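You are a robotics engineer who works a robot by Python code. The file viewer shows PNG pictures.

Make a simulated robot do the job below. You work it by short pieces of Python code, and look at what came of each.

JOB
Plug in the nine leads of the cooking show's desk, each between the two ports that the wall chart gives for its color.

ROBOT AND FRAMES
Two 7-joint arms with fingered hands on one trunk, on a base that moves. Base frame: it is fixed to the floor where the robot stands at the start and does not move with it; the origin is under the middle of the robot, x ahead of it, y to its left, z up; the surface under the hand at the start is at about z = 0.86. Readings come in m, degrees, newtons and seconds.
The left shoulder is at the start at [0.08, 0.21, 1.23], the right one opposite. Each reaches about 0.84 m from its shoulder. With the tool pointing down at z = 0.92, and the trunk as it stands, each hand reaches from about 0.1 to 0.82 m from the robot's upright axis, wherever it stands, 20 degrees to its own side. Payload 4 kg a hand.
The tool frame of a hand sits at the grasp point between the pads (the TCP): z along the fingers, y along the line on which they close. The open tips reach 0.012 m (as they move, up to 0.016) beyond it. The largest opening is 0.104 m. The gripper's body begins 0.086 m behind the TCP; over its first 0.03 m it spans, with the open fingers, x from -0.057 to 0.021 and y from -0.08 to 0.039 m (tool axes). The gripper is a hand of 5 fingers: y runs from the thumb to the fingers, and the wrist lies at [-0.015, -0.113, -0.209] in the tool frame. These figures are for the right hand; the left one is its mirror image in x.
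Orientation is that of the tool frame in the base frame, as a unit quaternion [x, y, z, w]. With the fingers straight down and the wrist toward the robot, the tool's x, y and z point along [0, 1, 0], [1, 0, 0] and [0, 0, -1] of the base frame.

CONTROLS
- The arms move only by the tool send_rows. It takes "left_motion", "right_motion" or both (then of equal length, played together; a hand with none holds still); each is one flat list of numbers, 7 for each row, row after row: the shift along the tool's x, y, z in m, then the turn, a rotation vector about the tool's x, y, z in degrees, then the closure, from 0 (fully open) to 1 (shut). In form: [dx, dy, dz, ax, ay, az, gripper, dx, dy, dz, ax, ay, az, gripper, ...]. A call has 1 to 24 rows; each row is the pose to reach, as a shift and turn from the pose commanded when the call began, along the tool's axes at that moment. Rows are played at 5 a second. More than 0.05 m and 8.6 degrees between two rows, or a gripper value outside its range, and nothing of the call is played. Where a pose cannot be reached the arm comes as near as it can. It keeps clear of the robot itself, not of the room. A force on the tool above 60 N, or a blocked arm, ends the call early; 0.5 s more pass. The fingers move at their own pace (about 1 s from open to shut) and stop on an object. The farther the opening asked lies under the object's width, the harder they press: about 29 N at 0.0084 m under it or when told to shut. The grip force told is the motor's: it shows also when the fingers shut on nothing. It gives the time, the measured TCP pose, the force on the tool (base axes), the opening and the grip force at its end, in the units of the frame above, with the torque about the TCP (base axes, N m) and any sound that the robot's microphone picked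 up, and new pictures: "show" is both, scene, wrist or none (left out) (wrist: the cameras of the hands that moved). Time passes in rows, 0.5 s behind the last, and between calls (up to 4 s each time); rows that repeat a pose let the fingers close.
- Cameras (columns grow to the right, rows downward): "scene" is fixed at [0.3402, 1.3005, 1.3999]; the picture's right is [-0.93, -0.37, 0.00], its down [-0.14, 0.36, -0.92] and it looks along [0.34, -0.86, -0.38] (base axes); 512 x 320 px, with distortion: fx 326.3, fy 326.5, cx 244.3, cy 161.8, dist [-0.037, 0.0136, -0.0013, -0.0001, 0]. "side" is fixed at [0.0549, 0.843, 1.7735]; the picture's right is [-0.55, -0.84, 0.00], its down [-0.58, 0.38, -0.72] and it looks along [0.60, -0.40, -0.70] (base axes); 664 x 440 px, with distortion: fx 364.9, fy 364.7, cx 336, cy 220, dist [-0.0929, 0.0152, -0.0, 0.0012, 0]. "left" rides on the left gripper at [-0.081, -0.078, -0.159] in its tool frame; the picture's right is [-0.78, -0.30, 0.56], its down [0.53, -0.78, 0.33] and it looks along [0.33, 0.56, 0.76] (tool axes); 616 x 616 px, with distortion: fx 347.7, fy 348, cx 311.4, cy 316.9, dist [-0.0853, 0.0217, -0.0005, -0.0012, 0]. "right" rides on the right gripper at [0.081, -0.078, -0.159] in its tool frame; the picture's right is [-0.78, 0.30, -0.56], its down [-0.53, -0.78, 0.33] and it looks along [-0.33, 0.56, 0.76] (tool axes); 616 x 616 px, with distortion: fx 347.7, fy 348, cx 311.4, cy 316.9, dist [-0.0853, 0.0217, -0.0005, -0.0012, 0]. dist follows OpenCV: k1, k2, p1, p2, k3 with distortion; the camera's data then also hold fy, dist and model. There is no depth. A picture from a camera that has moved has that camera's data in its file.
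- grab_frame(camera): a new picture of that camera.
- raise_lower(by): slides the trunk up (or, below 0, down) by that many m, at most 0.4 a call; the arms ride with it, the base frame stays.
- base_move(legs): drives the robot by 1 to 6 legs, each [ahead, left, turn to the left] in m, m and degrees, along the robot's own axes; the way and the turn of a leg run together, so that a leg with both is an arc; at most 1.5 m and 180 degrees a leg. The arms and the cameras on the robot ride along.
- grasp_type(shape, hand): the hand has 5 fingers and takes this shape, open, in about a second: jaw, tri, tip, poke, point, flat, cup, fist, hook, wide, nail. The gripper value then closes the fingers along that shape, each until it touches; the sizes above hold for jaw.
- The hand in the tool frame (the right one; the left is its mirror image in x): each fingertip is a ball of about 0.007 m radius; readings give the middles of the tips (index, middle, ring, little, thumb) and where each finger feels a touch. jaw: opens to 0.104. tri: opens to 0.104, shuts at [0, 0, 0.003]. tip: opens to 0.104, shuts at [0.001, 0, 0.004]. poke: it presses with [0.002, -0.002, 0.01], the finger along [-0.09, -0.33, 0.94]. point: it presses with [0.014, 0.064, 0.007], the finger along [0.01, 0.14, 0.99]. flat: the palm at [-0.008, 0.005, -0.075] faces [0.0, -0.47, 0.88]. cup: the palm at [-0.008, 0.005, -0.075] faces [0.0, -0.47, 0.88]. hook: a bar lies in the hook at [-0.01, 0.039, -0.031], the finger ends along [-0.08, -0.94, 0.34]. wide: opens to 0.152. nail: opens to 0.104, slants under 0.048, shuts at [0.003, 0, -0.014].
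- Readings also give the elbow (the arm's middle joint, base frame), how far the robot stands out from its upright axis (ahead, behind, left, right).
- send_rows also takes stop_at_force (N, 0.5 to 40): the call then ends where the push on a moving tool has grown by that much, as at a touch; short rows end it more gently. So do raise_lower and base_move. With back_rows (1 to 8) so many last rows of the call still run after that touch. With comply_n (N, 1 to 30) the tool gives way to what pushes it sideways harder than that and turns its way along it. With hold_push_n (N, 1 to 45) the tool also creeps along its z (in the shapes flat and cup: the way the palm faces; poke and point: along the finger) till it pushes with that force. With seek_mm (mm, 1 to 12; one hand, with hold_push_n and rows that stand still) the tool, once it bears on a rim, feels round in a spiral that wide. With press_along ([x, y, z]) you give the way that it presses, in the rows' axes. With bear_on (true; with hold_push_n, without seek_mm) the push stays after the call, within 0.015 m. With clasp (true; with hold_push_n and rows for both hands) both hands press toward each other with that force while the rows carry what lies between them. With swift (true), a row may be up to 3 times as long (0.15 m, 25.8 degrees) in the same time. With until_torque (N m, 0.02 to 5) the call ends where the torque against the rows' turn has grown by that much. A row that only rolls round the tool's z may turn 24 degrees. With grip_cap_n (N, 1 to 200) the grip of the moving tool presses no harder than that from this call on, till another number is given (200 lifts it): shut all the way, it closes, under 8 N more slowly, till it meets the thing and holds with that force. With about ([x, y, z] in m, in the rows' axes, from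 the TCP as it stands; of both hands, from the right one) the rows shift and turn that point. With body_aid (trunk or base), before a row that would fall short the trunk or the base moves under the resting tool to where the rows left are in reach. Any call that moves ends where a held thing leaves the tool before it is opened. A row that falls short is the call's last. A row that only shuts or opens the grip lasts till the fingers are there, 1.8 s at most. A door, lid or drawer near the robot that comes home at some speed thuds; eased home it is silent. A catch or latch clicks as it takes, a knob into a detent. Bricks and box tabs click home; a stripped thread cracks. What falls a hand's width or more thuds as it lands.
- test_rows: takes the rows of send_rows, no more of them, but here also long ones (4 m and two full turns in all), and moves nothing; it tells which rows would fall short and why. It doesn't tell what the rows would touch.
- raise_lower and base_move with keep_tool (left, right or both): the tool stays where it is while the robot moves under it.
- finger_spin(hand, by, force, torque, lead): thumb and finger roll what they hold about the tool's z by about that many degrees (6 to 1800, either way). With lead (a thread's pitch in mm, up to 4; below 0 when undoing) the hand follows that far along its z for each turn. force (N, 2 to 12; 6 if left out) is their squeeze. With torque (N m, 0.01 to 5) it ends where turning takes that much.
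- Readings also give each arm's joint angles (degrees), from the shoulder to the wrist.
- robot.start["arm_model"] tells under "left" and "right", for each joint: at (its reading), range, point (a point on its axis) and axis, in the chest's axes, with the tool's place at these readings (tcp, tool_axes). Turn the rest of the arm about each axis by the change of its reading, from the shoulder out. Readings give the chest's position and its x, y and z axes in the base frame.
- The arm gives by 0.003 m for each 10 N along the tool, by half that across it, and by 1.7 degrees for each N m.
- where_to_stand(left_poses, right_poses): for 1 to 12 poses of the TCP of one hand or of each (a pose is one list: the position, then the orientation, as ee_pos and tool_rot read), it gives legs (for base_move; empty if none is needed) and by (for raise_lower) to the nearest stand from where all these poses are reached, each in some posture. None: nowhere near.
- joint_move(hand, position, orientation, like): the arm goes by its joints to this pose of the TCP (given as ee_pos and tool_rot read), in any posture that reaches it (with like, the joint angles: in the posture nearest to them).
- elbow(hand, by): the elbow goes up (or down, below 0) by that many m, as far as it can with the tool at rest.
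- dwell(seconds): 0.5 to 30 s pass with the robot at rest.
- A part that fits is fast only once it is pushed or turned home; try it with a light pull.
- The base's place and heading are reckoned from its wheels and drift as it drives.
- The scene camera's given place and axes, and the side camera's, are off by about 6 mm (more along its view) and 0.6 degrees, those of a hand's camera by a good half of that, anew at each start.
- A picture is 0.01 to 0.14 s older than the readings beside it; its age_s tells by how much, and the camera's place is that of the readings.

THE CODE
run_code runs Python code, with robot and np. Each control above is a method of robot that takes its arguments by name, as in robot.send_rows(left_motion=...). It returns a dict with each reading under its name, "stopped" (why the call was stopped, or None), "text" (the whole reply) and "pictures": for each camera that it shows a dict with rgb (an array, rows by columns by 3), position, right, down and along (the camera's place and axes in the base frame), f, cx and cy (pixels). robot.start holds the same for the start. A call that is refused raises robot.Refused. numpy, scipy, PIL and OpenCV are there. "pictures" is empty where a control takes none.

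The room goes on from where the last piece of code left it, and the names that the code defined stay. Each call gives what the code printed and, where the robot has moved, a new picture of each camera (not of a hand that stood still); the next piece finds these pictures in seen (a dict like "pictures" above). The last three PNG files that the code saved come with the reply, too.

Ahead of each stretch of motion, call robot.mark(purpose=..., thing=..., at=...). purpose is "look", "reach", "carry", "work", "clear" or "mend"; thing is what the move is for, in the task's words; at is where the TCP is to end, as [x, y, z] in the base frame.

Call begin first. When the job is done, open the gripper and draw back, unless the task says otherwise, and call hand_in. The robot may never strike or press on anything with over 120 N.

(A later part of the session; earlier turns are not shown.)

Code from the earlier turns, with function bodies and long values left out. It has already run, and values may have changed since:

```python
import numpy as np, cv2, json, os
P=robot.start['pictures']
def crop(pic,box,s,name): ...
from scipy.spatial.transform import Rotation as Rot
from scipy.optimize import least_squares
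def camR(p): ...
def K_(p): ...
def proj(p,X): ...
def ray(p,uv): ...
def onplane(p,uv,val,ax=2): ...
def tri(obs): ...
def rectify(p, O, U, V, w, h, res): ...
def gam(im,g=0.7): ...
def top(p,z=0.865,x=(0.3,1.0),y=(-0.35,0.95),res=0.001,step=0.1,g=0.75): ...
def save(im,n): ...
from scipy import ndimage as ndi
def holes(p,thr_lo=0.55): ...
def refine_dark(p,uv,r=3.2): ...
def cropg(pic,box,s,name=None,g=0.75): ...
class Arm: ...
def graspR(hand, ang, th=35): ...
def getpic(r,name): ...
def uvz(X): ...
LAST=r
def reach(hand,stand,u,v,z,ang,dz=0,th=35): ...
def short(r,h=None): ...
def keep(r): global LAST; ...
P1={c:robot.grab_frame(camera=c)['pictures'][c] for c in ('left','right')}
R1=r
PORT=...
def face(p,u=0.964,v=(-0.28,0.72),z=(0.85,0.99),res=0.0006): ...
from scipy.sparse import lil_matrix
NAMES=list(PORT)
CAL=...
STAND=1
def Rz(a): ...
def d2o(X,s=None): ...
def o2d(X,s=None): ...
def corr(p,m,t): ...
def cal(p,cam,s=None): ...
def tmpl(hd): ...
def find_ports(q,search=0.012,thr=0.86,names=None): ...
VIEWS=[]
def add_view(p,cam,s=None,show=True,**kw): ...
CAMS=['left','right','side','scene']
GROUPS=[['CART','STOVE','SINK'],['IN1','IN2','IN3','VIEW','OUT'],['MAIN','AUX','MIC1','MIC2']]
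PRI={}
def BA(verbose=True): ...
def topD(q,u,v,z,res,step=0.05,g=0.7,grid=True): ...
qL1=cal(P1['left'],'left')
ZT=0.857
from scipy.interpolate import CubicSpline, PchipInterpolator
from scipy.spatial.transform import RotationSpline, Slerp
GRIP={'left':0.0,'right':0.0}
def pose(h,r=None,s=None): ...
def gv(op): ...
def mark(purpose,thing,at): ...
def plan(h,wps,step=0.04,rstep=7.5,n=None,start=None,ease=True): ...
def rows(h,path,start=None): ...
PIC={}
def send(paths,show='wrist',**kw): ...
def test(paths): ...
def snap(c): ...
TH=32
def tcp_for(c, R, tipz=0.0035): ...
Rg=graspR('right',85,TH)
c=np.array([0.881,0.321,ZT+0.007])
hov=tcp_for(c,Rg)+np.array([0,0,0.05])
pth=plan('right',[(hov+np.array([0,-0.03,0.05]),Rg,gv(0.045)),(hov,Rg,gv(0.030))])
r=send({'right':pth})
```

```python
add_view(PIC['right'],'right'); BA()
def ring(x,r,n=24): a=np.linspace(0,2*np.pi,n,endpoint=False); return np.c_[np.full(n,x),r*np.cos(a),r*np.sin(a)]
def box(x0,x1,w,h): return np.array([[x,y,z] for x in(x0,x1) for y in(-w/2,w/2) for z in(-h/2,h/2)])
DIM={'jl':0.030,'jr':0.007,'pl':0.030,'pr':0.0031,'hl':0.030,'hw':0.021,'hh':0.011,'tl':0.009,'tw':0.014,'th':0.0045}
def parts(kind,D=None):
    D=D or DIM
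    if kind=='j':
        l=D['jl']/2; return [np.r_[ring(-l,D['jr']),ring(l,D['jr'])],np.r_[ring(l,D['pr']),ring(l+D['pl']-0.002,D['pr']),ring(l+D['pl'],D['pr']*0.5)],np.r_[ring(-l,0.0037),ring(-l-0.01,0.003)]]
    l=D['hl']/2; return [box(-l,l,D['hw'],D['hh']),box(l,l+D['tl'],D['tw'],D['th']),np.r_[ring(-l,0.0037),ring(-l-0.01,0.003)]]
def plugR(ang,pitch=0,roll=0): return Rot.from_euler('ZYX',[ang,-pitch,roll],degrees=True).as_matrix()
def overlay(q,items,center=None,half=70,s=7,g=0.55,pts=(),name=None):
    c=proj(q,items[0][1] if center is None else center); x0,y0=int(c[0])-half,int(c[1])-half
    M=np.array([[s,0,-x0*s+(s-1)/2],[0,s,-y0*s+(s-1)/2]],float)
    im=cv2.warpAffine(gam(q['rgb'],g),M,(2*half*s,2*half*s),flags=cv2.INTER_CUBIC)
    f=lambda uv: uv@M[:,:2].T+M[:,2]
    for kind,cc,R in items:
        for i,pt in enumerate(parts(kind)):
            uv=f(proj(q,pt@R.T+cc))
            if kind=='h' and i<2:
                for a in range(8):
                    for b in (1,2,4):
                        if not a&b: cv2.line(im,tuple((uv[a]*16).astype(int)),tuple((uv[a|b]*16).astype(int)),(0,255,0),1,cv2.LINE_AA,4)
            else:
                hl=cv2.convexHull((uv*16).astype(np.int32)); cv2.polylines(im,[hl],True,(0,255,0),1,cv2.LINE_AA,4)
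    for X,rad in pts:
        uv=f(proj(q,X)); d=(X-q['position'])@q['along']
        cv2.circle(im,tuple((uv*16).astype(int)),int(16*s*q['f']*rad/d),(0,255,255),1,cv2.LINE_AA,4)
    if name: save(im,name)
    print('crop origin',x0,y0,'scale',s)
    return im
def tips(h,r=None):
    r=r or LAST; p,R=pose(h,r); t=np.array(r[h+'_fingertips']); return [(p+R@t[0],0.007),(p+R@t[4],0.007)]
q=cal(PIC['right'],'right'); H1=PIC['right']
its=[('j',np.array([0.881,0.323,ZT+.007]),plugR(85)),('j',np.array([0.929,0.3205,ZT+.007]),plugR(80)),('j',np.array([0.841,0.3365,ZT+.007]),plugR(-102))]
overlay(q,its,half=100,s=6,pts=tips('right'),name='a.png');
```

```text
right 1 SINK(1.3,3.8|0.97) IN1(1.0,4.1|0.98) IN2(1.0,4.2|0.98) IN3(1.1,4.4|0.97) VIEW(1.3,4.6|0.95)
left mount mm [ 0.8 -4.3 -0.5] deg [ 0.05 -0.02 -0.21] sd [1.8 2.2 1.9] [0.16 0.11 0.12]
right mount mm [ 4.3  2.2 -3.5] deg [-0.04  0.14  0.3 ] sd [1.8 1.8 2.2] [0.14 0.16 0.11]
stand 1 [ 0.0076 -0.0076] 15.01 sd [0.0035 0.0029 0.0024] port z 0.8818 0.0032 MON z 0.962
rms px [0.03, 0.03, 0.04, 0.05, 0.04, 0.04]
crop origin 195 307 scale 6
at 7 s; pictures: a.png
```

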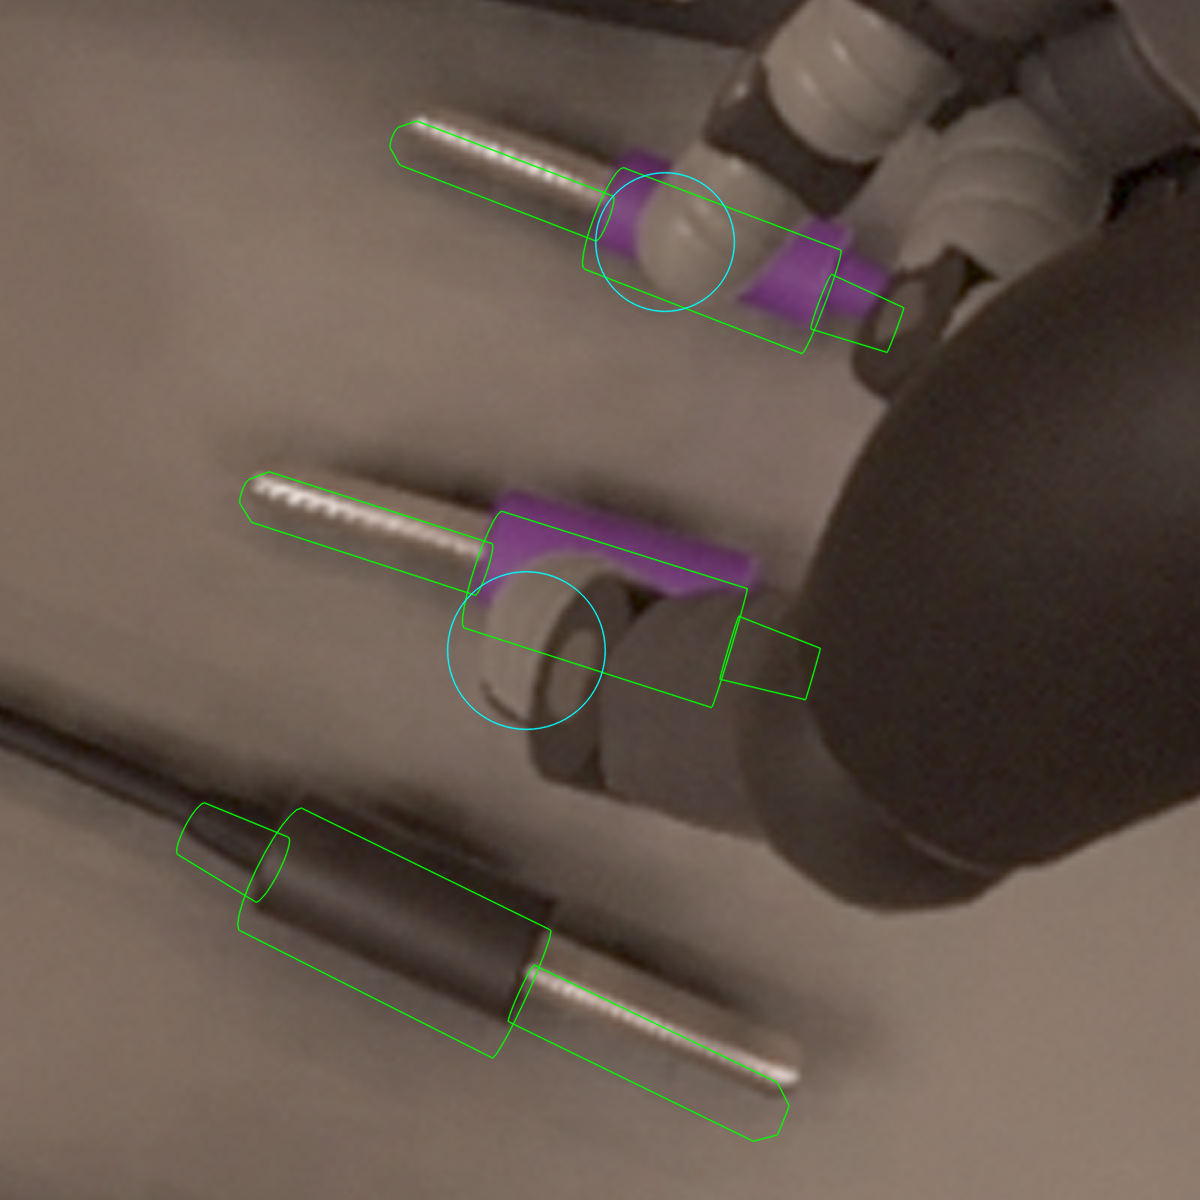

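```python
import inspect
# fingertip seen in the hand camera: a point with known tool coordinates
HANDOBS=[]
p_,R_=np.array(LAST['right_ee_pos']),Rot.from_quat(LAST['right_tool_rot']).as_matrix(); t_=np.array(LAST['right_fingertips'])
HANDOBS.append(('right',{k:x for k,x in H1.items() if k!='rgb'},p_+R_@t_[0],np.array([195+(702-2.5)/6,307+(238-2.5)/6]),1.2))
HANDOBS.append(('right',{k:x for k,x in H1.items() if k!='rgb'},p_+R_@t_[4],np.array([195+(558-2.5)/6,307+(642-2.5)/6]),1.5))
VSIG=np.array([.0005]*3+[.0015]*3)
def BA(verbose=True):
    ss=sorted(CAL['stand']); pts=list(CAL['pts']); nv=len(VIEWS)
    x0=np.concatenate([CAL['mount'][c] for c in CAMS]+[CAL['stand'][s] for s in ss]+[CAL['port'][k] for k in NAMES]+[CAL['pts'][k] for k in pts]+[v.get('d',np.zeros(6)) for v in VIEWS])
    oS=24; oP=oS+3*len(ss); oQ=oP+3*len(NAMES); oV=oQ+3*len(pts)
    idx={k:oP+3*i for i,k in enumerate(NAMES)}; idx.update({k:oQ+3*i for i,k in enumerate(pts)})
    def res(x,dep=None):
        out=[]
        def add(r,cols):
            r=np.atleast_1d(r); out.append(r)
            if dep is not None: dep.append((len(r),list(cols)))
        def addd(r,c0):
            r=np.atleast_1d(r); out.append(r)
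            if dep is not None: dep.extend([(1,[c0+i]) for i in range(len(r))])
        for i,c in enumerate(CAMS):
            sg=np.array([.002,.002,.003]+[.004]*3) if i<2 else np.array([.006,.006,.012]+[.008]*3)
            addd(x[6*i:6*i+6]/sg,6*i)
        pp=x[oP:oQ].reshape(-1,3); allp=range(oP,oQ)
        add((pp[:,0]-0.964)/0.0002,allp); add((pp[:-1,2]-pp[:-1,2].mean())/0.0001,allp); add((pp[NAMES.index('MAIN'),1]-0.1)/1e-4,allp)
        for g in GROUPS:
            v=pp[[NAMES.index(k) for k in g],1]; dv=np.diff(v); add((dv-dv.mean())/0.0001,allp)
        add((pp[:,1]-np.array([PORT[k] for k in NAMES]))/0.02,allp)
        for k,(ax,val,sg) in PRI.items(): add((x[idx[k]+ax]-val)/sg,[idx[k]+ax])
        for c,p,X,uv,sg in HANDOBS:
            ci=6*CAMS.index(c); add((proj(corr(p,x[ci:ci+6],np.zeros(3)),X)-uv)/sg,range(ci,ci+6))
        for j,s in enumerate(ss): addd((x[oS+3*j:oS+3*j+3]-x0[oS+3*j:oS+3*j+3])/0.1,oS+3*j)
        for n,v in enumerate(VIEWS):
            ci=6*CAMS.index(v['cam']); si=oS+3*ss.index(v['s']); d=x[oV+6*n:oV+6*n+6]
            addd(d/VSIG,oV+6*n)
            if not v['obs']: continue
            q=corr(v['p'],x[ci:ci+6]+d,x[si:si+3]); ks=list(v['obs'])
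            e=(proj(q,np.array([x[idx[k]:idx[k]+3] for k in ks]))-np.array([v['obs'][k] for k in ks]))
            v['e']=e
            for k,ee in zip(ks,e): add(ee/(0.12 if k in PORT else 0.4),list(range(ci,ci+6))+list(range(si,si+3))+list(range(oV+6*n,oV+6*n+6))+list(range(idx[k],idx[k]+3)))
        return np.concatenate(out)
    dep=[]; r0=res(x0,dep); Sp=np.zeros((len(r0),len(x0)),dtype=np.int8); i=0
    for n,cols in dep: Sp[i:i+n,cols]=1; i+=n
    from scipy.optimize._numdiff import approx_derivative, group_columns
    from scipy.sparse import csr_matrix
    Sp=csr_matrix(Sp); gr=group_columns(Sp); x=x0.copy()
    for it in range(5):
        r=res(x); J=approx_derivative(res,x,method='2-point',abs_step=1e-7,sparsity=(Sp,gr)).toarray()
        w=1/np.sqrt(np.maximum(1,np.abs(r)/3)) if it>1 else np.ones_like(r)
        Hs=(J*w[:,None]).T@(J*w[:,None]); x=x-np.linalg.solve(Hs,J.T@(w*w*r))
    r=res(x); sd=np.sqrt(np.diag(np.linalg.inv(Hs)))
    for i,c in enumerate(CAMS): CAL['mount'][c]=x[6*i:6*i+6]
    for j,s in enumerate(ss): CAL['stand'][s]=x[oS+3*j:oS+3*j+3]
    for k in NAMES: CAL['port'][k]=x[idx[k]:idx[k]+3]
    for k in pts: CAL['pts'][k]=x[idx[k]:idx[k]+3]
    for n,v in enumerate(VIEWS): v['d']=x[oV+6*n:oV+6*n+6]
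    if verbose:
        for i,c in enumerate(CAMS[:2]): print(c,'mount mm',(x[6*i:6*i+3]*1e3).round(1),'deg',np.degrees(x[6*i+3:6*i+6]).round(2),'sd',(sd[6*i:6*i+3]*1e3).round(1),np.degrees(sd[6*i+3:6*i+6]).round(2))
        j=ss.index(STAND); print('stand',STAND,CAL['stand'][STAND][:2],np.degrees(CAL['stand'][STAND][2]).round(2),'sd',sd[oS+3*j:oS+3*j+3],'port z',CAL['port']['MAIN'][2].round(4),sd[idx['MAIN']+2].round(4),'MON z',CAL['port']['MON'][2].round(4))
        print('rms px',[round(float(np.sqrt((v['e']**2).mean())),2) for v in VIEWS if v['obs']][-8:],'view d mm',[round(float(np.linalg.norm(v['d'][:3])*1e3),1) for v in VIEWS][-8:])
BA()
COL={}
def colprob(rgb,col):
    x=rgb.astype(np.float32)+1; s=x.sum(-1); r,g,b=x[...,0]/s,x[...,1]/s,x[...,2]/s
    R,G,B=x[...,0],x[...,1],x[...,2]
    if col=='purple': return (B-G*0.9)/(R+G+B)*3*np.sqrt(s/200)
    if col=='blue': return (B-R*0.72)/np.sqrt(s*200)*2
    if col=='green': return (G-R*0.82)/np.sqrt(s*200)*3
    if col=='red': return (R-1.25*G)/np.sqrt(s*200)*1.3
    if col=='orange': return (R-1.45*B)/np.sqrt(s*200)*1.0
    if col=='yellow': return (G-1.2*B)/np.sqrt(s*200)*1.8
    if col=='pink': return (R-1.25*G)/np.sqrt(s*200)*2
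    if col=='white': return s/300
    if col=='black': return -s/200
def silhouette(q,pt,c,R,sp=1.2):
    uv=proj(q,pt@R.T+c); hi=cv2.convexHull(uv.astype(np.float32),returnPoints=False).ravel(); ctr=uv.mean(0); out=[]
    for a,b in zip(hi,np.roll(hi,-1)):
        L=np.linalg.norm(uv[b]-uv[a]); n=max(int(round(L/sp)),1 if L>0.6 else 0)
        if n==0: continue
        t=(uv[b]-uv[a])/L; nn=np.array([t[1],-t[0]]); nn*=np.sign(nn@(uv[a]-ctr))
        for f in (np.arange(n)+0.5)/n: out.append((pt[a]*(1-f)+pt[b]*f,nn))
    return np.array([o[0] for o in out]),np.array([o[1] for o in out])
def fit_plug(qs,kind,col,x0,fun,sig,search=(6,4,2.5,2),verbose=True,masks=None,dimfun=None):
    # fun(x)->(c,R); edge points where the plug's colour ends on the bare top
    if not isinstance(qs,list): qs=[qs]
    x=np.array(x0,float); Ms=[colprob(q['rgb'],col) for q in qs]
    for sr in search:
        obs=[]
        for qi,(q,M) in enumerate(zip(qs,Ms)):
            c,R=fun(x); D=dimfun(x) if dimfun else None; pt=parts(kind,D)[0]; S,N=silhouette(q,pt,c,R); uv=proj(q,S@R.T+c)
            ts=np.arange(-sr-2,sr+2.01,0.25); pp=uv[:,None,:]+ts[None,:,None]*N[:,None,:]
            val=ndi.map_coordinates(M,[pp[...,1],pp[...,0]],order=1,mode='nearest')
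            gr=-ndi.gaussian_filter1d(val,2.5,axis=1,order=1); gr[:,:8]=0; gr[:,-8:]=0
            j=gr.argmax(1); st=gr.max(1); ok=(st>0.35*np.percentile(st,80))&(j>8)&(j<len(ts)-9)
            jj=np.clip(j,1,len(ts)-2); ar=np.arange(len(j)); a_,b_,c_=gr[ar,jj-1],gr[ar,jj],gr[ar,jj+1]
            tt=ts[jj]+0.25*0.5*(a_-c_)/np.minimum(a_-2*b_+c_,-1e-9); E=uv+tt[:,None]*N
            if masks is not None and masks[qi] is not None:
                o=E+1.5*N; ok&=ndi.map_coordinates(masks[qi].astype(np.float32),[o[:,1],o[:,0]],order=1)<0.2
            ext=np.abs(pt).max(0); obs.append((q,S[ok]/ext,N[ok],E[ok]))
        def res(x):
            c,R=fun(x); ext=np.abs(parts(kind,dimfun(x) if dimfun else None)[0]).max(0)
            return np.concatenate([((proj(q,(S*ext)@R.T+c)-E)*N).sum(1)/0.4 for q,S,N,E in obs]+[(x-x0)/np.array(sig)])
        o=least_squares(res,x,loss='cauchy',f_scale=max(1.0,sr/2),x_scale=np.array(sig)); x=o.x
    e=o.fun[:-len(x)]*0.4
    if verbose: print(col,'fit',x.round(4),'n',len(e),'inl',int((abs(e)<0.6).sum()),'med px',np.median(abs(e)).round(2))
    return x
def lying(kind): return lambda x:(np.array([x[0],x[1],ZT+(DIM['jr'] if kind=='j' else DIM['hh']/2)]),plugR(x[2]))
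qL1=cal(P1['left'],'left'); qR1=cal(P1['right'],'right'); qL0=cal(P['left'],'left',0); qR0=cal(P['right'],'right',0); q=cal(H1,'right'); qS=cal(P['side'],'side')
f4=lambda x:(np.array([x[0],x[1],x[3]]),plugR(x[2]))
dj=lambda x:dict(DIM,jl=x[4],jr=x[5]); dh=lambda x:dict(DIM,hl=x[4],hw=x[5],hh=x[6])
for x0 in ([0.692,-0.08,-97],[0.638,-0.088,-97]): fit_plug([qL0,qR0],'j','pink',x0+[0.867,0.03,0.007],f4,[.01,.01,10,.005,.003,.002],dimfun=dj)
for x0 in ([0.612,0.56,92],[0.56,0.562,90]): fit_plug([qL1],'j','orange',x0+[0.867,0.03,0.007],f4,[.01,.01,10,.0005,.003,.002],dimfun=dj)
for c_,x0,qq in (('yellow',[0.617,-0.18,180],[qL0,qR0]),('yellow',[0.614,-0.23,180],[qL0,qR0]),('blue',[0.912,-0.089,-90],[qL0,qR0,qR1]),('blue',[0.862,-0.089,-90],[qL0,qR0,qR1]),('red',[0.79,-0.009,-35],[qL0,qR0]),('red',[0.758,-0.031,-35],[qL0,qR0]),('white',[0.725,0.342,62],[qL0,qL1])):
    fit_plug(qq,'h',c_,x0+[0.866,0.03,0.021,0.011],f4,[.01,.01,10,.005,.003,.003,.003],dimfun=dh)
fit_plug([qL0,qL1,q],'j','purple',[0.881,0.323,85,0.867],f4,[.01,.01,10,.005]);
fit_plug([qL0,qL1,q],'j','purple',[0.929,0.3205,80,0.867],f4,[.01,.01,10,.005]);
```

```text
left mount mm [ 0.6 -3.1  0.1] deg [-0.03 -0.07 -0.22] sd [1.3 1.5 1.6] [0.14 0.1  0.11]
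right mount mm [ 1.1  2.6 -4.4] deg [-0.02  0.13  0.32] sd [0.6 0.7 1.7] [0.13 0.13 0.11]
stand 1 [ 0.0049 -0.0047] 15.0 sd [0.002  0.002  0.0023] port z 0.882 0.0028 MON z 0.962
rms px [0.02, 0.02, 0.04, 0.02, 0.02, 0.02] view d mm [0.3, 0.3, 0.0, 0.3, 0.6, 0.7]
pink fit [   0.6919   -0.0764 -100.4848    0.8632    0.0318    0.0076] n 122 inl 107 med px 0.11
pink fit [  0.6361  -0.0833 -98.5028   0.8634   0.0311   0.0076] n 127 inl 105 med px 0.13
orange fit [ 0.6138  0.5573 93.3086  0.867   0.0293  0.007 ] n 53 inl 48 med px 0.09
orange fit [ 0.5613  0.5586 89.7355  0.867   0.0286  0.007 ] n 58 inl 44 med px 0.18
yellow fit [  0.6199  -0.1807 174.726    0.8606   0.0283   0.0196   0.0131] n 134 inl 84 med px 0.38
yellow fit [  0.615   -0.2285 177.7343   0.8622   0.0288   0.0206   0.0114] n 134 inl 103 med px 0.28
blue fit [  0.9128  -0.0879 -88.9289   0.8647   0.0285   0.0199   0.0095] n 162 inl 150 med px 0.17
blue fit [  0.8628  -0.0893 -89.2489   0.8648   0.0288   0.0202   0.0091] n 175 inl 152 med px 0.22
red fit [  0.7901  -0.0085 -32.9244   0.863    0.0279   0.0201   0.0115] n 114 inl 103 med px 0.14
red fit [  0.7567  -0.0301 -38.2618   0.8639   0.0279   0.02     0.011 ] n 116 inl 113 med px 0.16
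white fit [ 0.7282  0.3402 62.5073  0.8649  0.0292  0.0201  0.01  ] n 115 inl 113 med px 0.1
purple fit [ 0.8846  0.322  87.176   0.8648] n 148 inl 132 med px 0.18
purple fit [ 0.9326  0.3193 80.1939  0.8646] n 132 inl 123 med px 0.25
at 7 s; pictures: none, as the robot has not moved
```

```python
DIM.update(hl=0.028,hw=0.020,hh=0.010); ZT=0.860
x=fit_plug(q,'j','purple',[0.8846,0.322,87],lying('j'),[.005,.005,5])
overlay(q,[('j',*lying('j')(x))],half=70,s=6,pts=tips('right'),name='a.png')
c,Rp=lying('j')(x); Rg=graspR('right',x[2],TH)
tg=tcp_for(c,Rg,0.004)+Rg@np.array([0,0.001,0])
r=send({'right':plan('right',[(tg+np.array([0,0,0.022]),Rg),(tg+np.array([0,0,0.007]),Rg)],step=0.02)},show=None)
r=send({'right':plan('right',[(tg+np.array([0,0,-0.005]),Rg)],step=0.002,ease=False)},stop_at_force=2.5)
print(r['text'])
```

```text
purple fit [ 0.8837  0.3219 87.2872] n 63 inl 60 med px 0.1
crop origin 227 333 scale 6
right t 8.5 pos [0.7745, 0.5327, 0.8777] F [-0.6, 0.4, 0.3] M [0.01, 0.02, 0.03] open 0.0266 grip 0.1 q [-40.7, 40.2, -1.5, 57.6, -7.7, -50.9, 57.7] elb [0.5263, 0.1416, 0.9884]
  stopped: None {"right joints allow a turn about the tool's z of": [70.0, -100.0]}
   D [0.8825 0.3199 0.8777] err mm [-2.1  0.2  0.3] deg [ 0.1 -0.1 -0.3] rows 4
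right t 10.0 pos [0.7772, 0.5334, 0.8723] F [-0.4, 0.3, 0.6] M [0.01, -0.02, 0.03] open 0.0267 grip 0.0 q [-40.3, 40.2, -1.5, 56.6, -7.0, -49.9, 56.8] elb [0.5251, 0.139, 0.9885]
  stopped: stopped in row 5 (right hand): the force on the tool changed by as much as was asked; the commanded pose now lies on the row's line, as far along as the tool got {"right joints allow a turn about the tool's z of": [70.0, -100.0], 'stopped in row 5 (right hand)': "the force on the tool changed by as much as was asked; the commanded pose now lies on the row's line, as far along as the tool got"}
   D [0.8853 0.3199 0.8723] err mm [0.6 0.1 6.9] deg [ 0.  -0.   0.2] rows 7
t: 10.0
left_ee_pos: [0.4597, 0.6386, 1.133]
left_tool_rot: [0.613, 0.79, -0.002, 0.001]
left_wrist_force: [0.4, -0.4, 0.4]
left_moment: [0.03, 0.02, 0.01]
left_opening: 0.104
left_grip_force: 0.0
left_shape: tip
left_fingertips: [[0.0002, 0.058, 0.0021], [0.009, -0.0033, -0.0469], [0.0255, -0.0074, -0.0543], [0.0363, -0.0083, -0.0626], [-0.0003, -0.0594, 0.0022]]
left_joint angles: [-75.1, -66.5, 143.5, 123.1, 90.8, -110.0, 6.0]
left_elbow: [0.1777, 0.6323, 1.0948]
right_ee_pos: [0.7772, 0.5334, 0.8723]
right_tool_rot: [0.602, 0.75, 0.173, -0.215]
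right_wrist_force: [-0.4, 0.3, 0.6]
right_moment: [0.01, -0.02, 0.03]
right_opening: 0.0267
right_grip_force: 0.0
right_shape: tip
right_fingertips: [[0.0005, 0.0211, 0.0045], [-0.0093, -0.0056, -0.0469], [-0.025, -0.0064, -0.0546], [-0.036, -0.0086, -0.0616], [0.0001, -0.0233, 0.0035]]
right_joint angles: [-40.3, 40.2, -1.5, 56.6, -7.0, -49.9, 56.8]
right_elbow: [0.5251, 0.139, 0.9885]
right joints allow a turn about the tool's z of: [70.0, -100.0]
trunk travel left (down, up): [-0.605, 0.235]
robot x, y, heading: [0.2962, 0.1809, 14.2]
stands out: [0.602, 0.27, 0.529, 0.299]
chest position: [0.2945, 0.1833, 1.2291]
chest axes: [[0.9691, 0.2467, -0.0018], [-0.2467, 0.9691, -0.0019], [0.0012, 0.0023, 1.0]]
stopped in row 5 (right hand): the force on the tool changed by as much as was asked; the commanded pose now lies on the row's line, as far along as the tool got
at 10 s; pictures: scene, right, side, a.png
```

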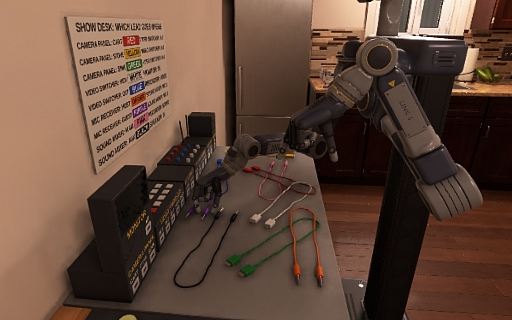

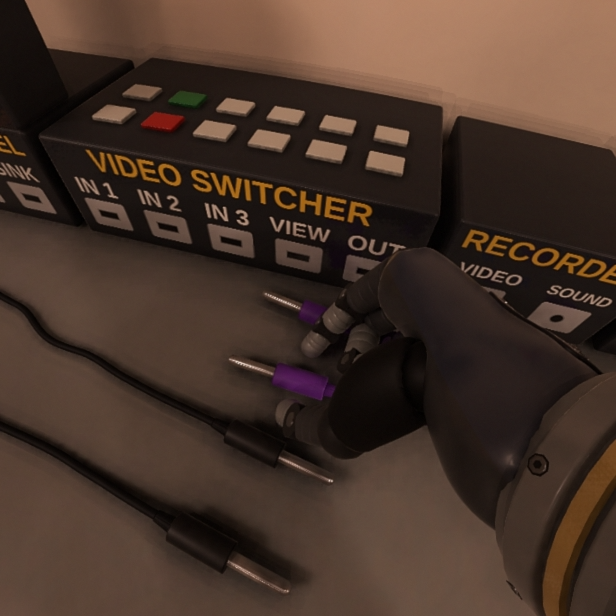

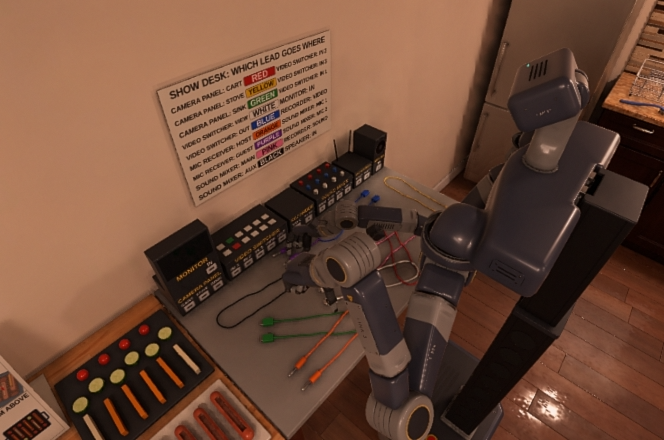

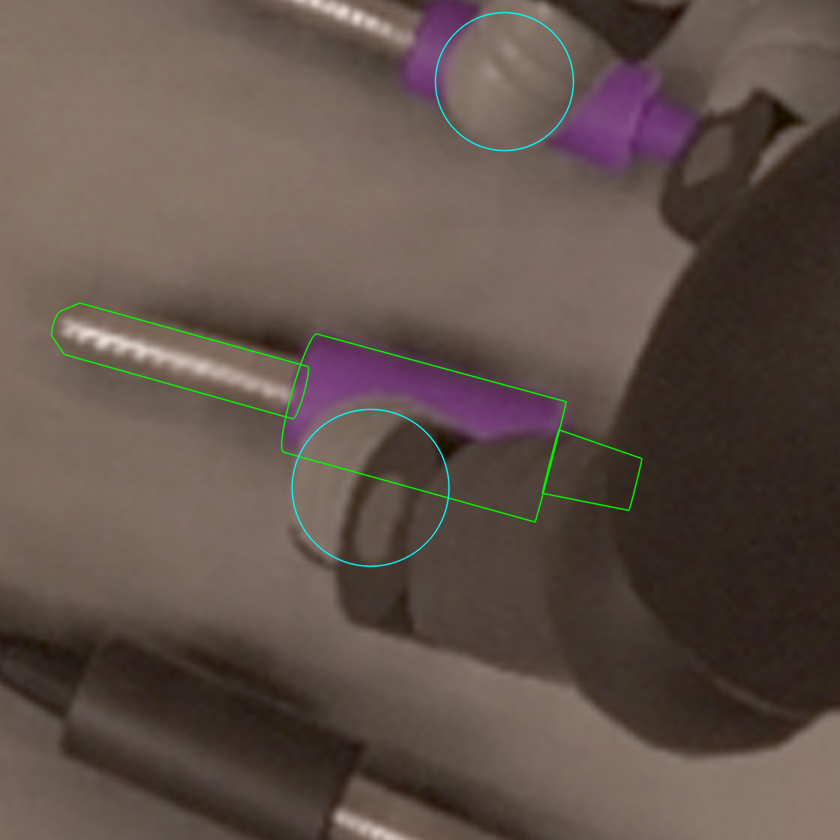

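```python
snap('right'); add_view(PIC['right'],'right'); BA()
q=cal(PIC['right'],'right')
x=fit_plug(q,'j','purple',x,lying('j'),[.005,.005,5])
c,Rp=lying('j')(x); p,R=pose('right'); print('plug in tool',R.T@(c-p))
overlay(q,[('j',c,Rp)],half=70,s=6,pts=tips('right'),name='a.png')
r=send({'right':[(p,R,0.85),(p,R,1.0),(p,R,1.0)]}); print(r['text'])
q=cal(PIC['right'],'right')
overlay(q,[('j',c,Rp)],half=70,s=6,pts=tips('right'),name='b.png');
```

```text
right 1 SINK(0.4,0.6|0.98) IN1(0.5,0.6|0.96) IN2(0.4,0.5|0.98) IN3(0.4,0.5|0.97) VIEW(0.4,0.4|0.96) SOUND(-0.1,0.3|0.91)
left mount mm [ 0.7 -3.6 -0. ] deg [-0.03 -0.08 -0.22] sd [1.3 1.4 1.5] [0.14 0.1  0.11]
right mount mm [ 1.4  2.5 -5. ] deg [-0.05  0.07  0.3 ] sd [0.6 0.6 1.6] [0.12 0.09 0.1 ]
stand 1 [ 0.0038 -0.0044] 15.01 sd [0.0017 0.0019 0.0022] port z 0.8835 0.0023 MON z 0.9633
rms px [0.02, 0.02, 0.03, 0.03, 0.02, 0.02, 0.02] view d mm [0.4, 0.4, 0.0, 0.3, 0.7, 0.6, 0.3]
purple fit [ 0.8844  0.3208 86.5591] n 118 inl 107 med px 0.3
plug in tool [-0.0015 -0.0019  0.0053]
crop origin 230 310 scale 6
right t 11.5 pos [0.7768, 0.5316, 0.8741] F [0.6, 0.4, 2.3] M [0.06, -0.02, 0.0] open 0.0108 grip 29.0 q [-40.3, 40.2, -1.5, 56.7, -7.1, -49.9, 56.9] elb [0.5251, 0.139, 0.9885]
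  stopped: None {'left_mean force': [0.31, 0.16, -0.06], 'right_mean force': [-0.15, 0.1, 0.9], 'right_touch': [[0.0004, 0.0062, 0.004], None, None, None, [-0.0008, -0.0057, 0.0025]], "right joints allow a turn about the tool's z of": [70.0, -100.0]}
   D [0.8854 0.3175 0.8741] err mm [-0.9 -1.6  1.8] deg [-0.1 -0.  -0.1] rows 3
t: 11.5
left_ee_pos: [0.4595, 0.6384, 1.1332]
left_tool_rot: [0.613, 0.79, -0.001, 0.002]
left_wrist_force: [-0.5, -0.4, 0.2]
left_mean force: [0.31, 0.16, -0.06]
left_moment: [0.02, 0.02, 0.01]
left_opening: 0.104
left_grip_force: 0.1
left_shape: tip
left_fingertips: [[0.0002, 0.058, 0.0021], [0.009, -0.0033, -0.0469], [0.0255, -0.0074, -0.0543], [0.0363, -0.0083, -0.0626], [-0.0003, -0.0594, 0.0022]]
left_joint angles: [-75.1, -66.5, 143.5, 123.1, 90.8, -110.0, 6.0]
left_elbow: [0.1777, 0.6323, 1.0948]
right_ee_pos: [0.7768, 0.5316, 0.8741]
right_tool_rot: [0.602, 0.749, 0.173, -0.214]
right_wrist_force: [0.6, 0.4, 2.3]
right_mean force: [-0.15, 0.1, 0.9]
right_moment: [0.06, -0.02, 0.0]
right_opening: 0.0108
right_grip_force: 29.0
right_shape: tip
right_fingertips: [[0.0011, 0.01, 0.0028], [-0.0096, -0.0025, -0.0562], [-0.0259, -0.0076, -0.0631], [-0.0361, -0.0065, -0.0694], [-0.0005, -0.0093, 0.0009]]
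right_touch: [[0.0004, 0.0062, 0.004], -, -, -, [-0.0008, -0.0057, 0.0025]]
right_joint angles: [-40.3, 40.2, -1.5, 56.7, -7.1, -49.9, 56.9]
right_elbow: [0.5251, 0.139, 0.9885]
right joints allow a turn about the tool's z of: [70.0, -100.0]
trunk travel left (down, up): [-0.605, 0.235]
robot x, y, heading: [0.2962, 0.181, 14.2]
stands out: [0.597, 0.27, 0.529, 0.299]
chest position: [0.2953, 0.1817, 1.2292]
chest axes: [[0.9691, 0.2467, -0.0015], [-0.2467, 0.9691, -0.0018], [0.001, 0.0021, 1.0]]
crop origin 227 313 scale 6
at 12 s; pictures: scene, right, side, a.png, b.png
```

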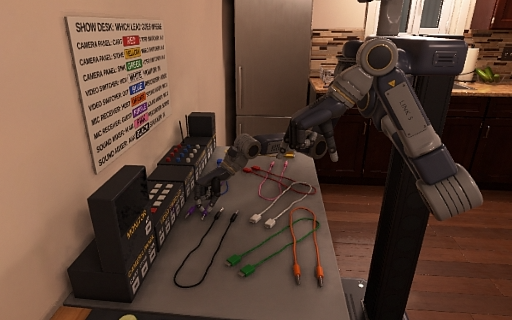

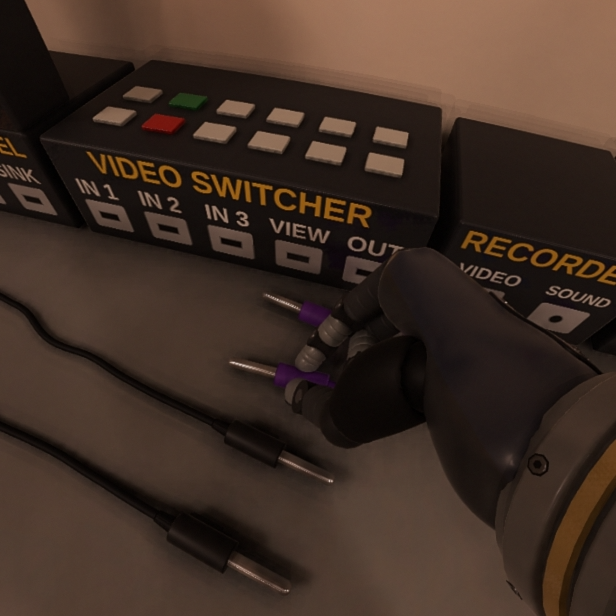

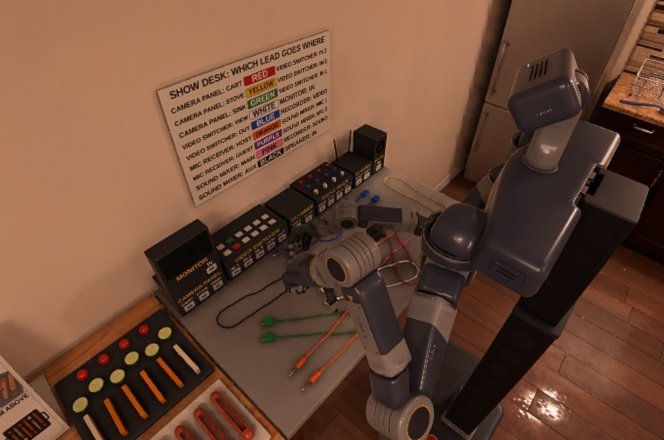

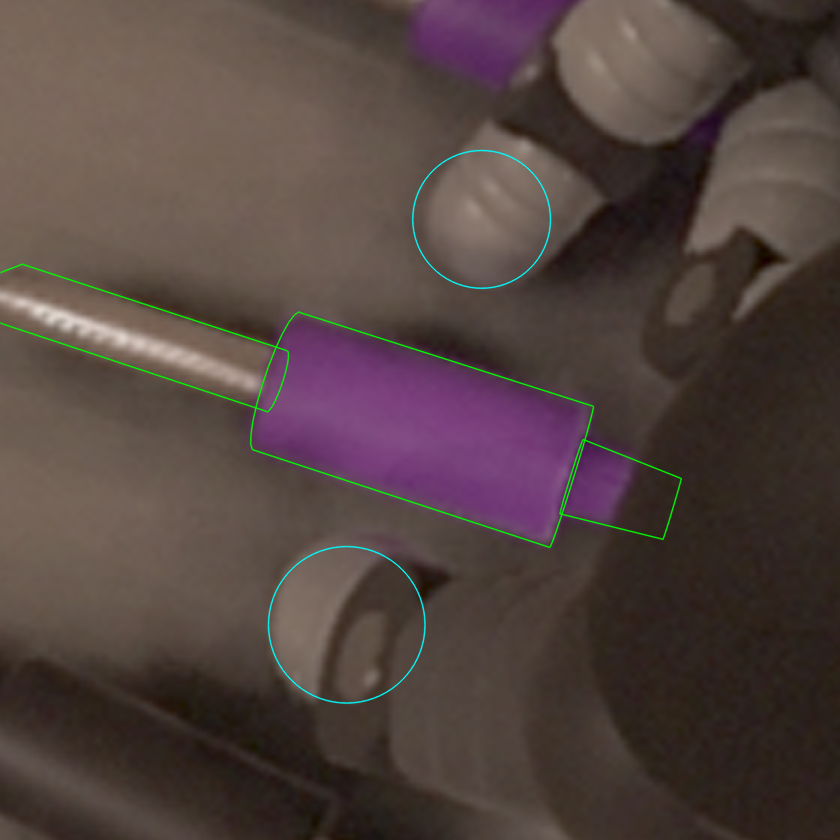

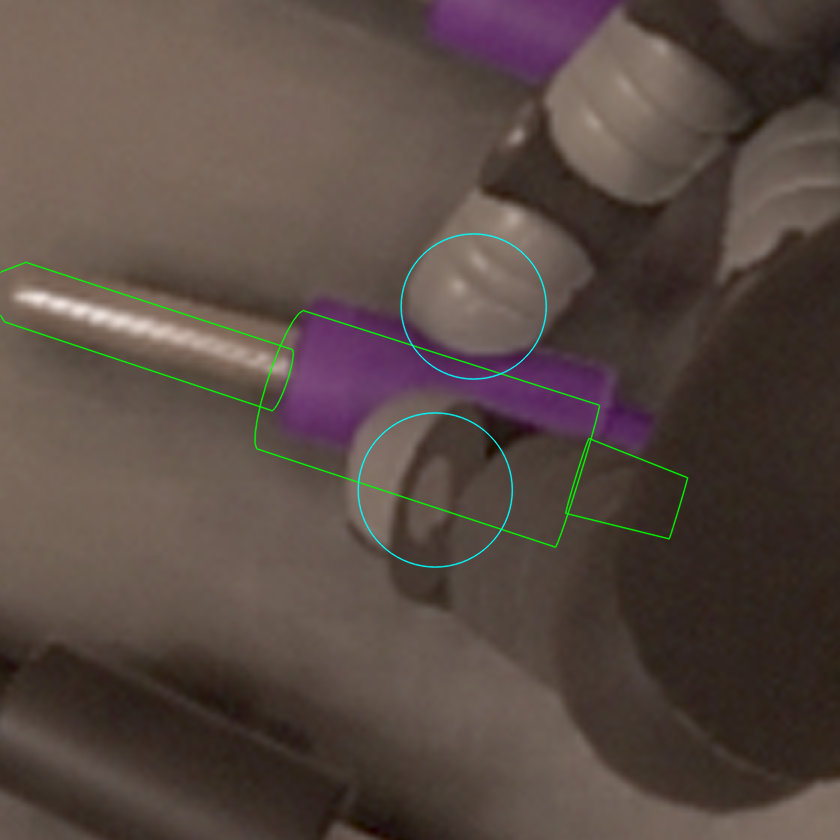

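```python
VSIG=np.array([.0009]*3+[.0015]*3)
def loc(h,pic=None,add=True,show=True,**kw):
    pic=pic or PIC[h]; v=add_view(pic,h,show=show,**kw); ks=list(v['obs']); m=CAL['mount'][h]; t=CAL['stand'][STAND]
    d=np.zeros(6)
    if ks:
        X=np.array([CAL['port'][k] for k in ks]); O=np.array([v['obs'][k] for k in ks])
        d=least_squares(lambda d:np.r_[d/VSIG,((proj(corr(pic,m+d,t),X)-O)/0.15).ravel()],d,x_scale=VSIG,loss='soft_l1',f_scale=2.5).x
    v['d']=d
    if not add or not ks: VIEWS.pop()
    q=corr(pic,m+d,t); q['h']=h
    if show: print('   view shift mm',((q['position']-cal(pic,h)['position'])*1e3).round(1),'deg',np.degrees(d[3:]).round(2))
    return q
MNT={'left':[],'right':[]}
def note_mount(h,pic,r):
    R_=Rot.from_quat(r[h+'_tool_rot']).as_matrix(); MNT[h].append((R_.T@(pic['position']-np.array(r[h+'_ee_pos'])),R_.T@camR(pic).T))
for h in MNT: note_mount(h,P[h],robot.start); note_mount(h,P1[h],R1)
note_mount('right',PIC['right'],LAST)
print([m[0] for m in MNT['right']],[m[0] for m in MNT['left']])
def toolcam(h):
    t=np.median([m[0] for m in MNT[h]],0); R=Rot.from_matrix(np.array([m[1] for m in MNT[h]])).mean().as_matrix(); m=CAL['mount'][h]
    return t+R@m[:3],R@Rot.from_rotvec(m[3:]).as_matrix()
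def tcp_of(q):
    t,R=toolcam(q['h']); Rt=camR(q).T@R.T; return q['position']-Rt@t,Rt
q=loc('right'); BA(); q=loc('right',add=False)
im=rectify(q,CAL['port']['IN3']+np.array([0,0.08,0.02]),[0,-1,0],[0,0,-1],1600,500,0.0001)
save(gam(im,0.55),'a.png')
prof=im.astype(float).mean(2)[:,450:1150].mean(1); g_=np.gradient(ndi.gaussian_filter1d(prof,3)); print('bottom edge below port mm',(380+np.argmax(g_[380:450])-200)*0.1)
prof=im.astype(float).mean(2)[:,660:710].mean(1); g_=np.gradient(ndi.gaussian_filter1d(prof,3)); print('plate',(np.argmax(g_[40:150])+40-200)*0.1,(np.argmin(g_[250:370])+50)*0.1)
print(tcp_of(q)[0],pose('right')[0])
```

```text
[array([ 0.0815, -0.0771, -0.157 ]), array([ 0.0808, -0.0766, -0.1568]), array([ 0.0809, -0.0756, -0.1574])] [array([-0.0813, -0.0773, -0.1615]), array([-0.0811, -0.0772, -0.1593])]
right 1 IN1(-2.8,1.4|0.95) IN2(-2.2,1.4|0.96) IN3(-1.6,1.4|0.95) VIEW(-1.0,1.4|0.94) SOUND(1.1,1.4|0.87)
   view shift mm [-1.8  0.5  0.7] deg [-0.03 -0.02 -0.  ]
left mount mm [ 0.5 -2.5  0.6] deg [ 0.01 -0.08 -0.2 ] sd [1.4 1.5 1.7] [0.14 0.11 0.11]
right mount mm [ 1.1  2.6 -3.8] deg [-0.03  0.12  0.34] sd [0.6 0.7 1.8] [0.13 0.09 0.12]
stand 1 [ 0.0051 -0.004 ] 14.96 sd [0.002  0.0021 0.0025] port z 0.8815 0.0025 MON z 0.9616
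rms px [0.02, 0.01, 0.03, 0.02, 0.01, 0.02, 0.02, 0.01] view d mm [0.5, 0.5, 0.1, 0.4, 1.1, 1.1, 0.9, 1.5]
right 1 IN1(-2.1,1.3|0.96) IN2(-1.7,1.3|0.97) IN3(-1.2,1.3|0.96) VIEW(-0.8,1.3|0.95) SOUND(0.8,1.3|0.88)
   view shift mm [-1.4  0.4  0.3] deg [-0.02 -0.02 -0.  ]
bottom edge below port mm 21.700000000000003
plate -12.100000000000001 12.100000000000001
[0.8836 0.3186 0.8748] [0.8838 0.3182 0.8741]
at 12 s; pictures: a.png
```

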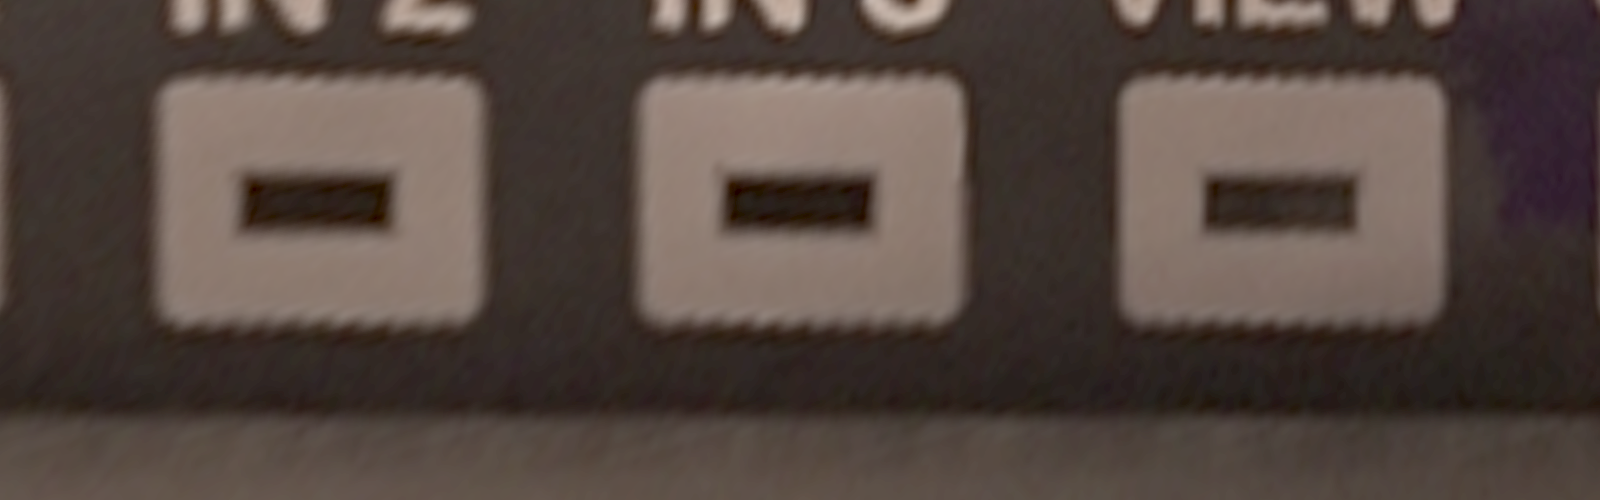

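```python
PRI['MAIN']=(2,0.883,0.0012); BA(); ZT=CAL['port']['MAIN'][2]-0.0217; print(ZT)
q0=cal(H1,'right')
qa=loc('right',pic=dict(VIEWS[-2]['p'],rgb=seen['right']['rgb']),add=False) if False else None
q=loc('right',add=False)
# sizes from the black jack that lies free in the same picture
xb=fit_plug(q,'j','black',[0.794,0.3435,-100,ZT+0.007,0.03,0.007],f4,[.005,.005,5,.0003,.003,.002],dimfun=dj)
xb2=fit_plug(q,'j','black',[0.843,0.3365,-100,ZT+0.007,0.03,0.007],f4,[.005,.005,5,.0003,.003,.002],dimfun=dj)
f5=lambda x:(np.array(x[:3]),plugR(x[3],x[4]))
xg=fit_plug(q,'j','purple',[0.885,0.320,ZT+0.007,88,0,0.03,0.007],f5,[.004,.004,.0004,5,0.5,.001,.001],dimfun=lambda x:dict(DIM,jl=x[5],jr=x[6]),search=(3,2,1.5))
overlay(q,[('j',*f5(xg))],center=f5(xg)[0]+np.array([0,0.015,0]),half=60,s=9,name='a.png')
overlay(q,[('j',*f4(xb))],center=f4(xb)[0]+np.array([0,-0.015,0]),half=80,s=7,name='b.png');
```

```text
left mount mm [ 0.5 -2.7  0.6] deg [ 0.03 -0.09 -0.21] sd [1.4 1.4 1.7] [0.14 0.11 0.11]
right mount mm [ 1.   2.5 -4.6] deg [-0.02  0.12  0.33] sd [0.6 0.7 1.1] [0.13 0.09 0.11]
stand 1 [ 0.0045 -0.0039] 14.98 sd [0.0016 0.0021 0.0024] port z 0.8827 0.0011 MON z 0.9626
rms px [0.02, 0.01, 0.03, 0.02, 0.01, 0.02, 0.02, 0.01] view d mm [0.5, 0.5, 0.1, 0.5, 1.0, 1.1, 0.8, 1.5]
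0.8610202597394812
right 1 IN1(-2.2,1.2|0.95) IN2(-1.7,1.2|0.97) IN3(-1.3,1.2|0.96) VIEW(-0.8,1.1|0.95) SOUND(0.7,1.1|0.88)
   view shift mm [-1.4  0.4  0.4] deg [-0.02 -0.02 -0.  ]
black fit [  0.7948   0.3432 -99.9257   0.868    0.028    0.0065] n 79 inl 77 med px 0.08
black fit [  0.8435   0.3347 -99.8423   0.868    0.0282   0.0065] n 87 inl 82 med px 0.11
purple fit [ 0.8849  0.3202  0.868  90.7309  0.041   0.03    0.0067] n 65 inl 58 med px 0.13
crop origin 216 313 scale 9
crop origin 152 471 scale 7
at 12 s; pictures: a.png, b.png
```

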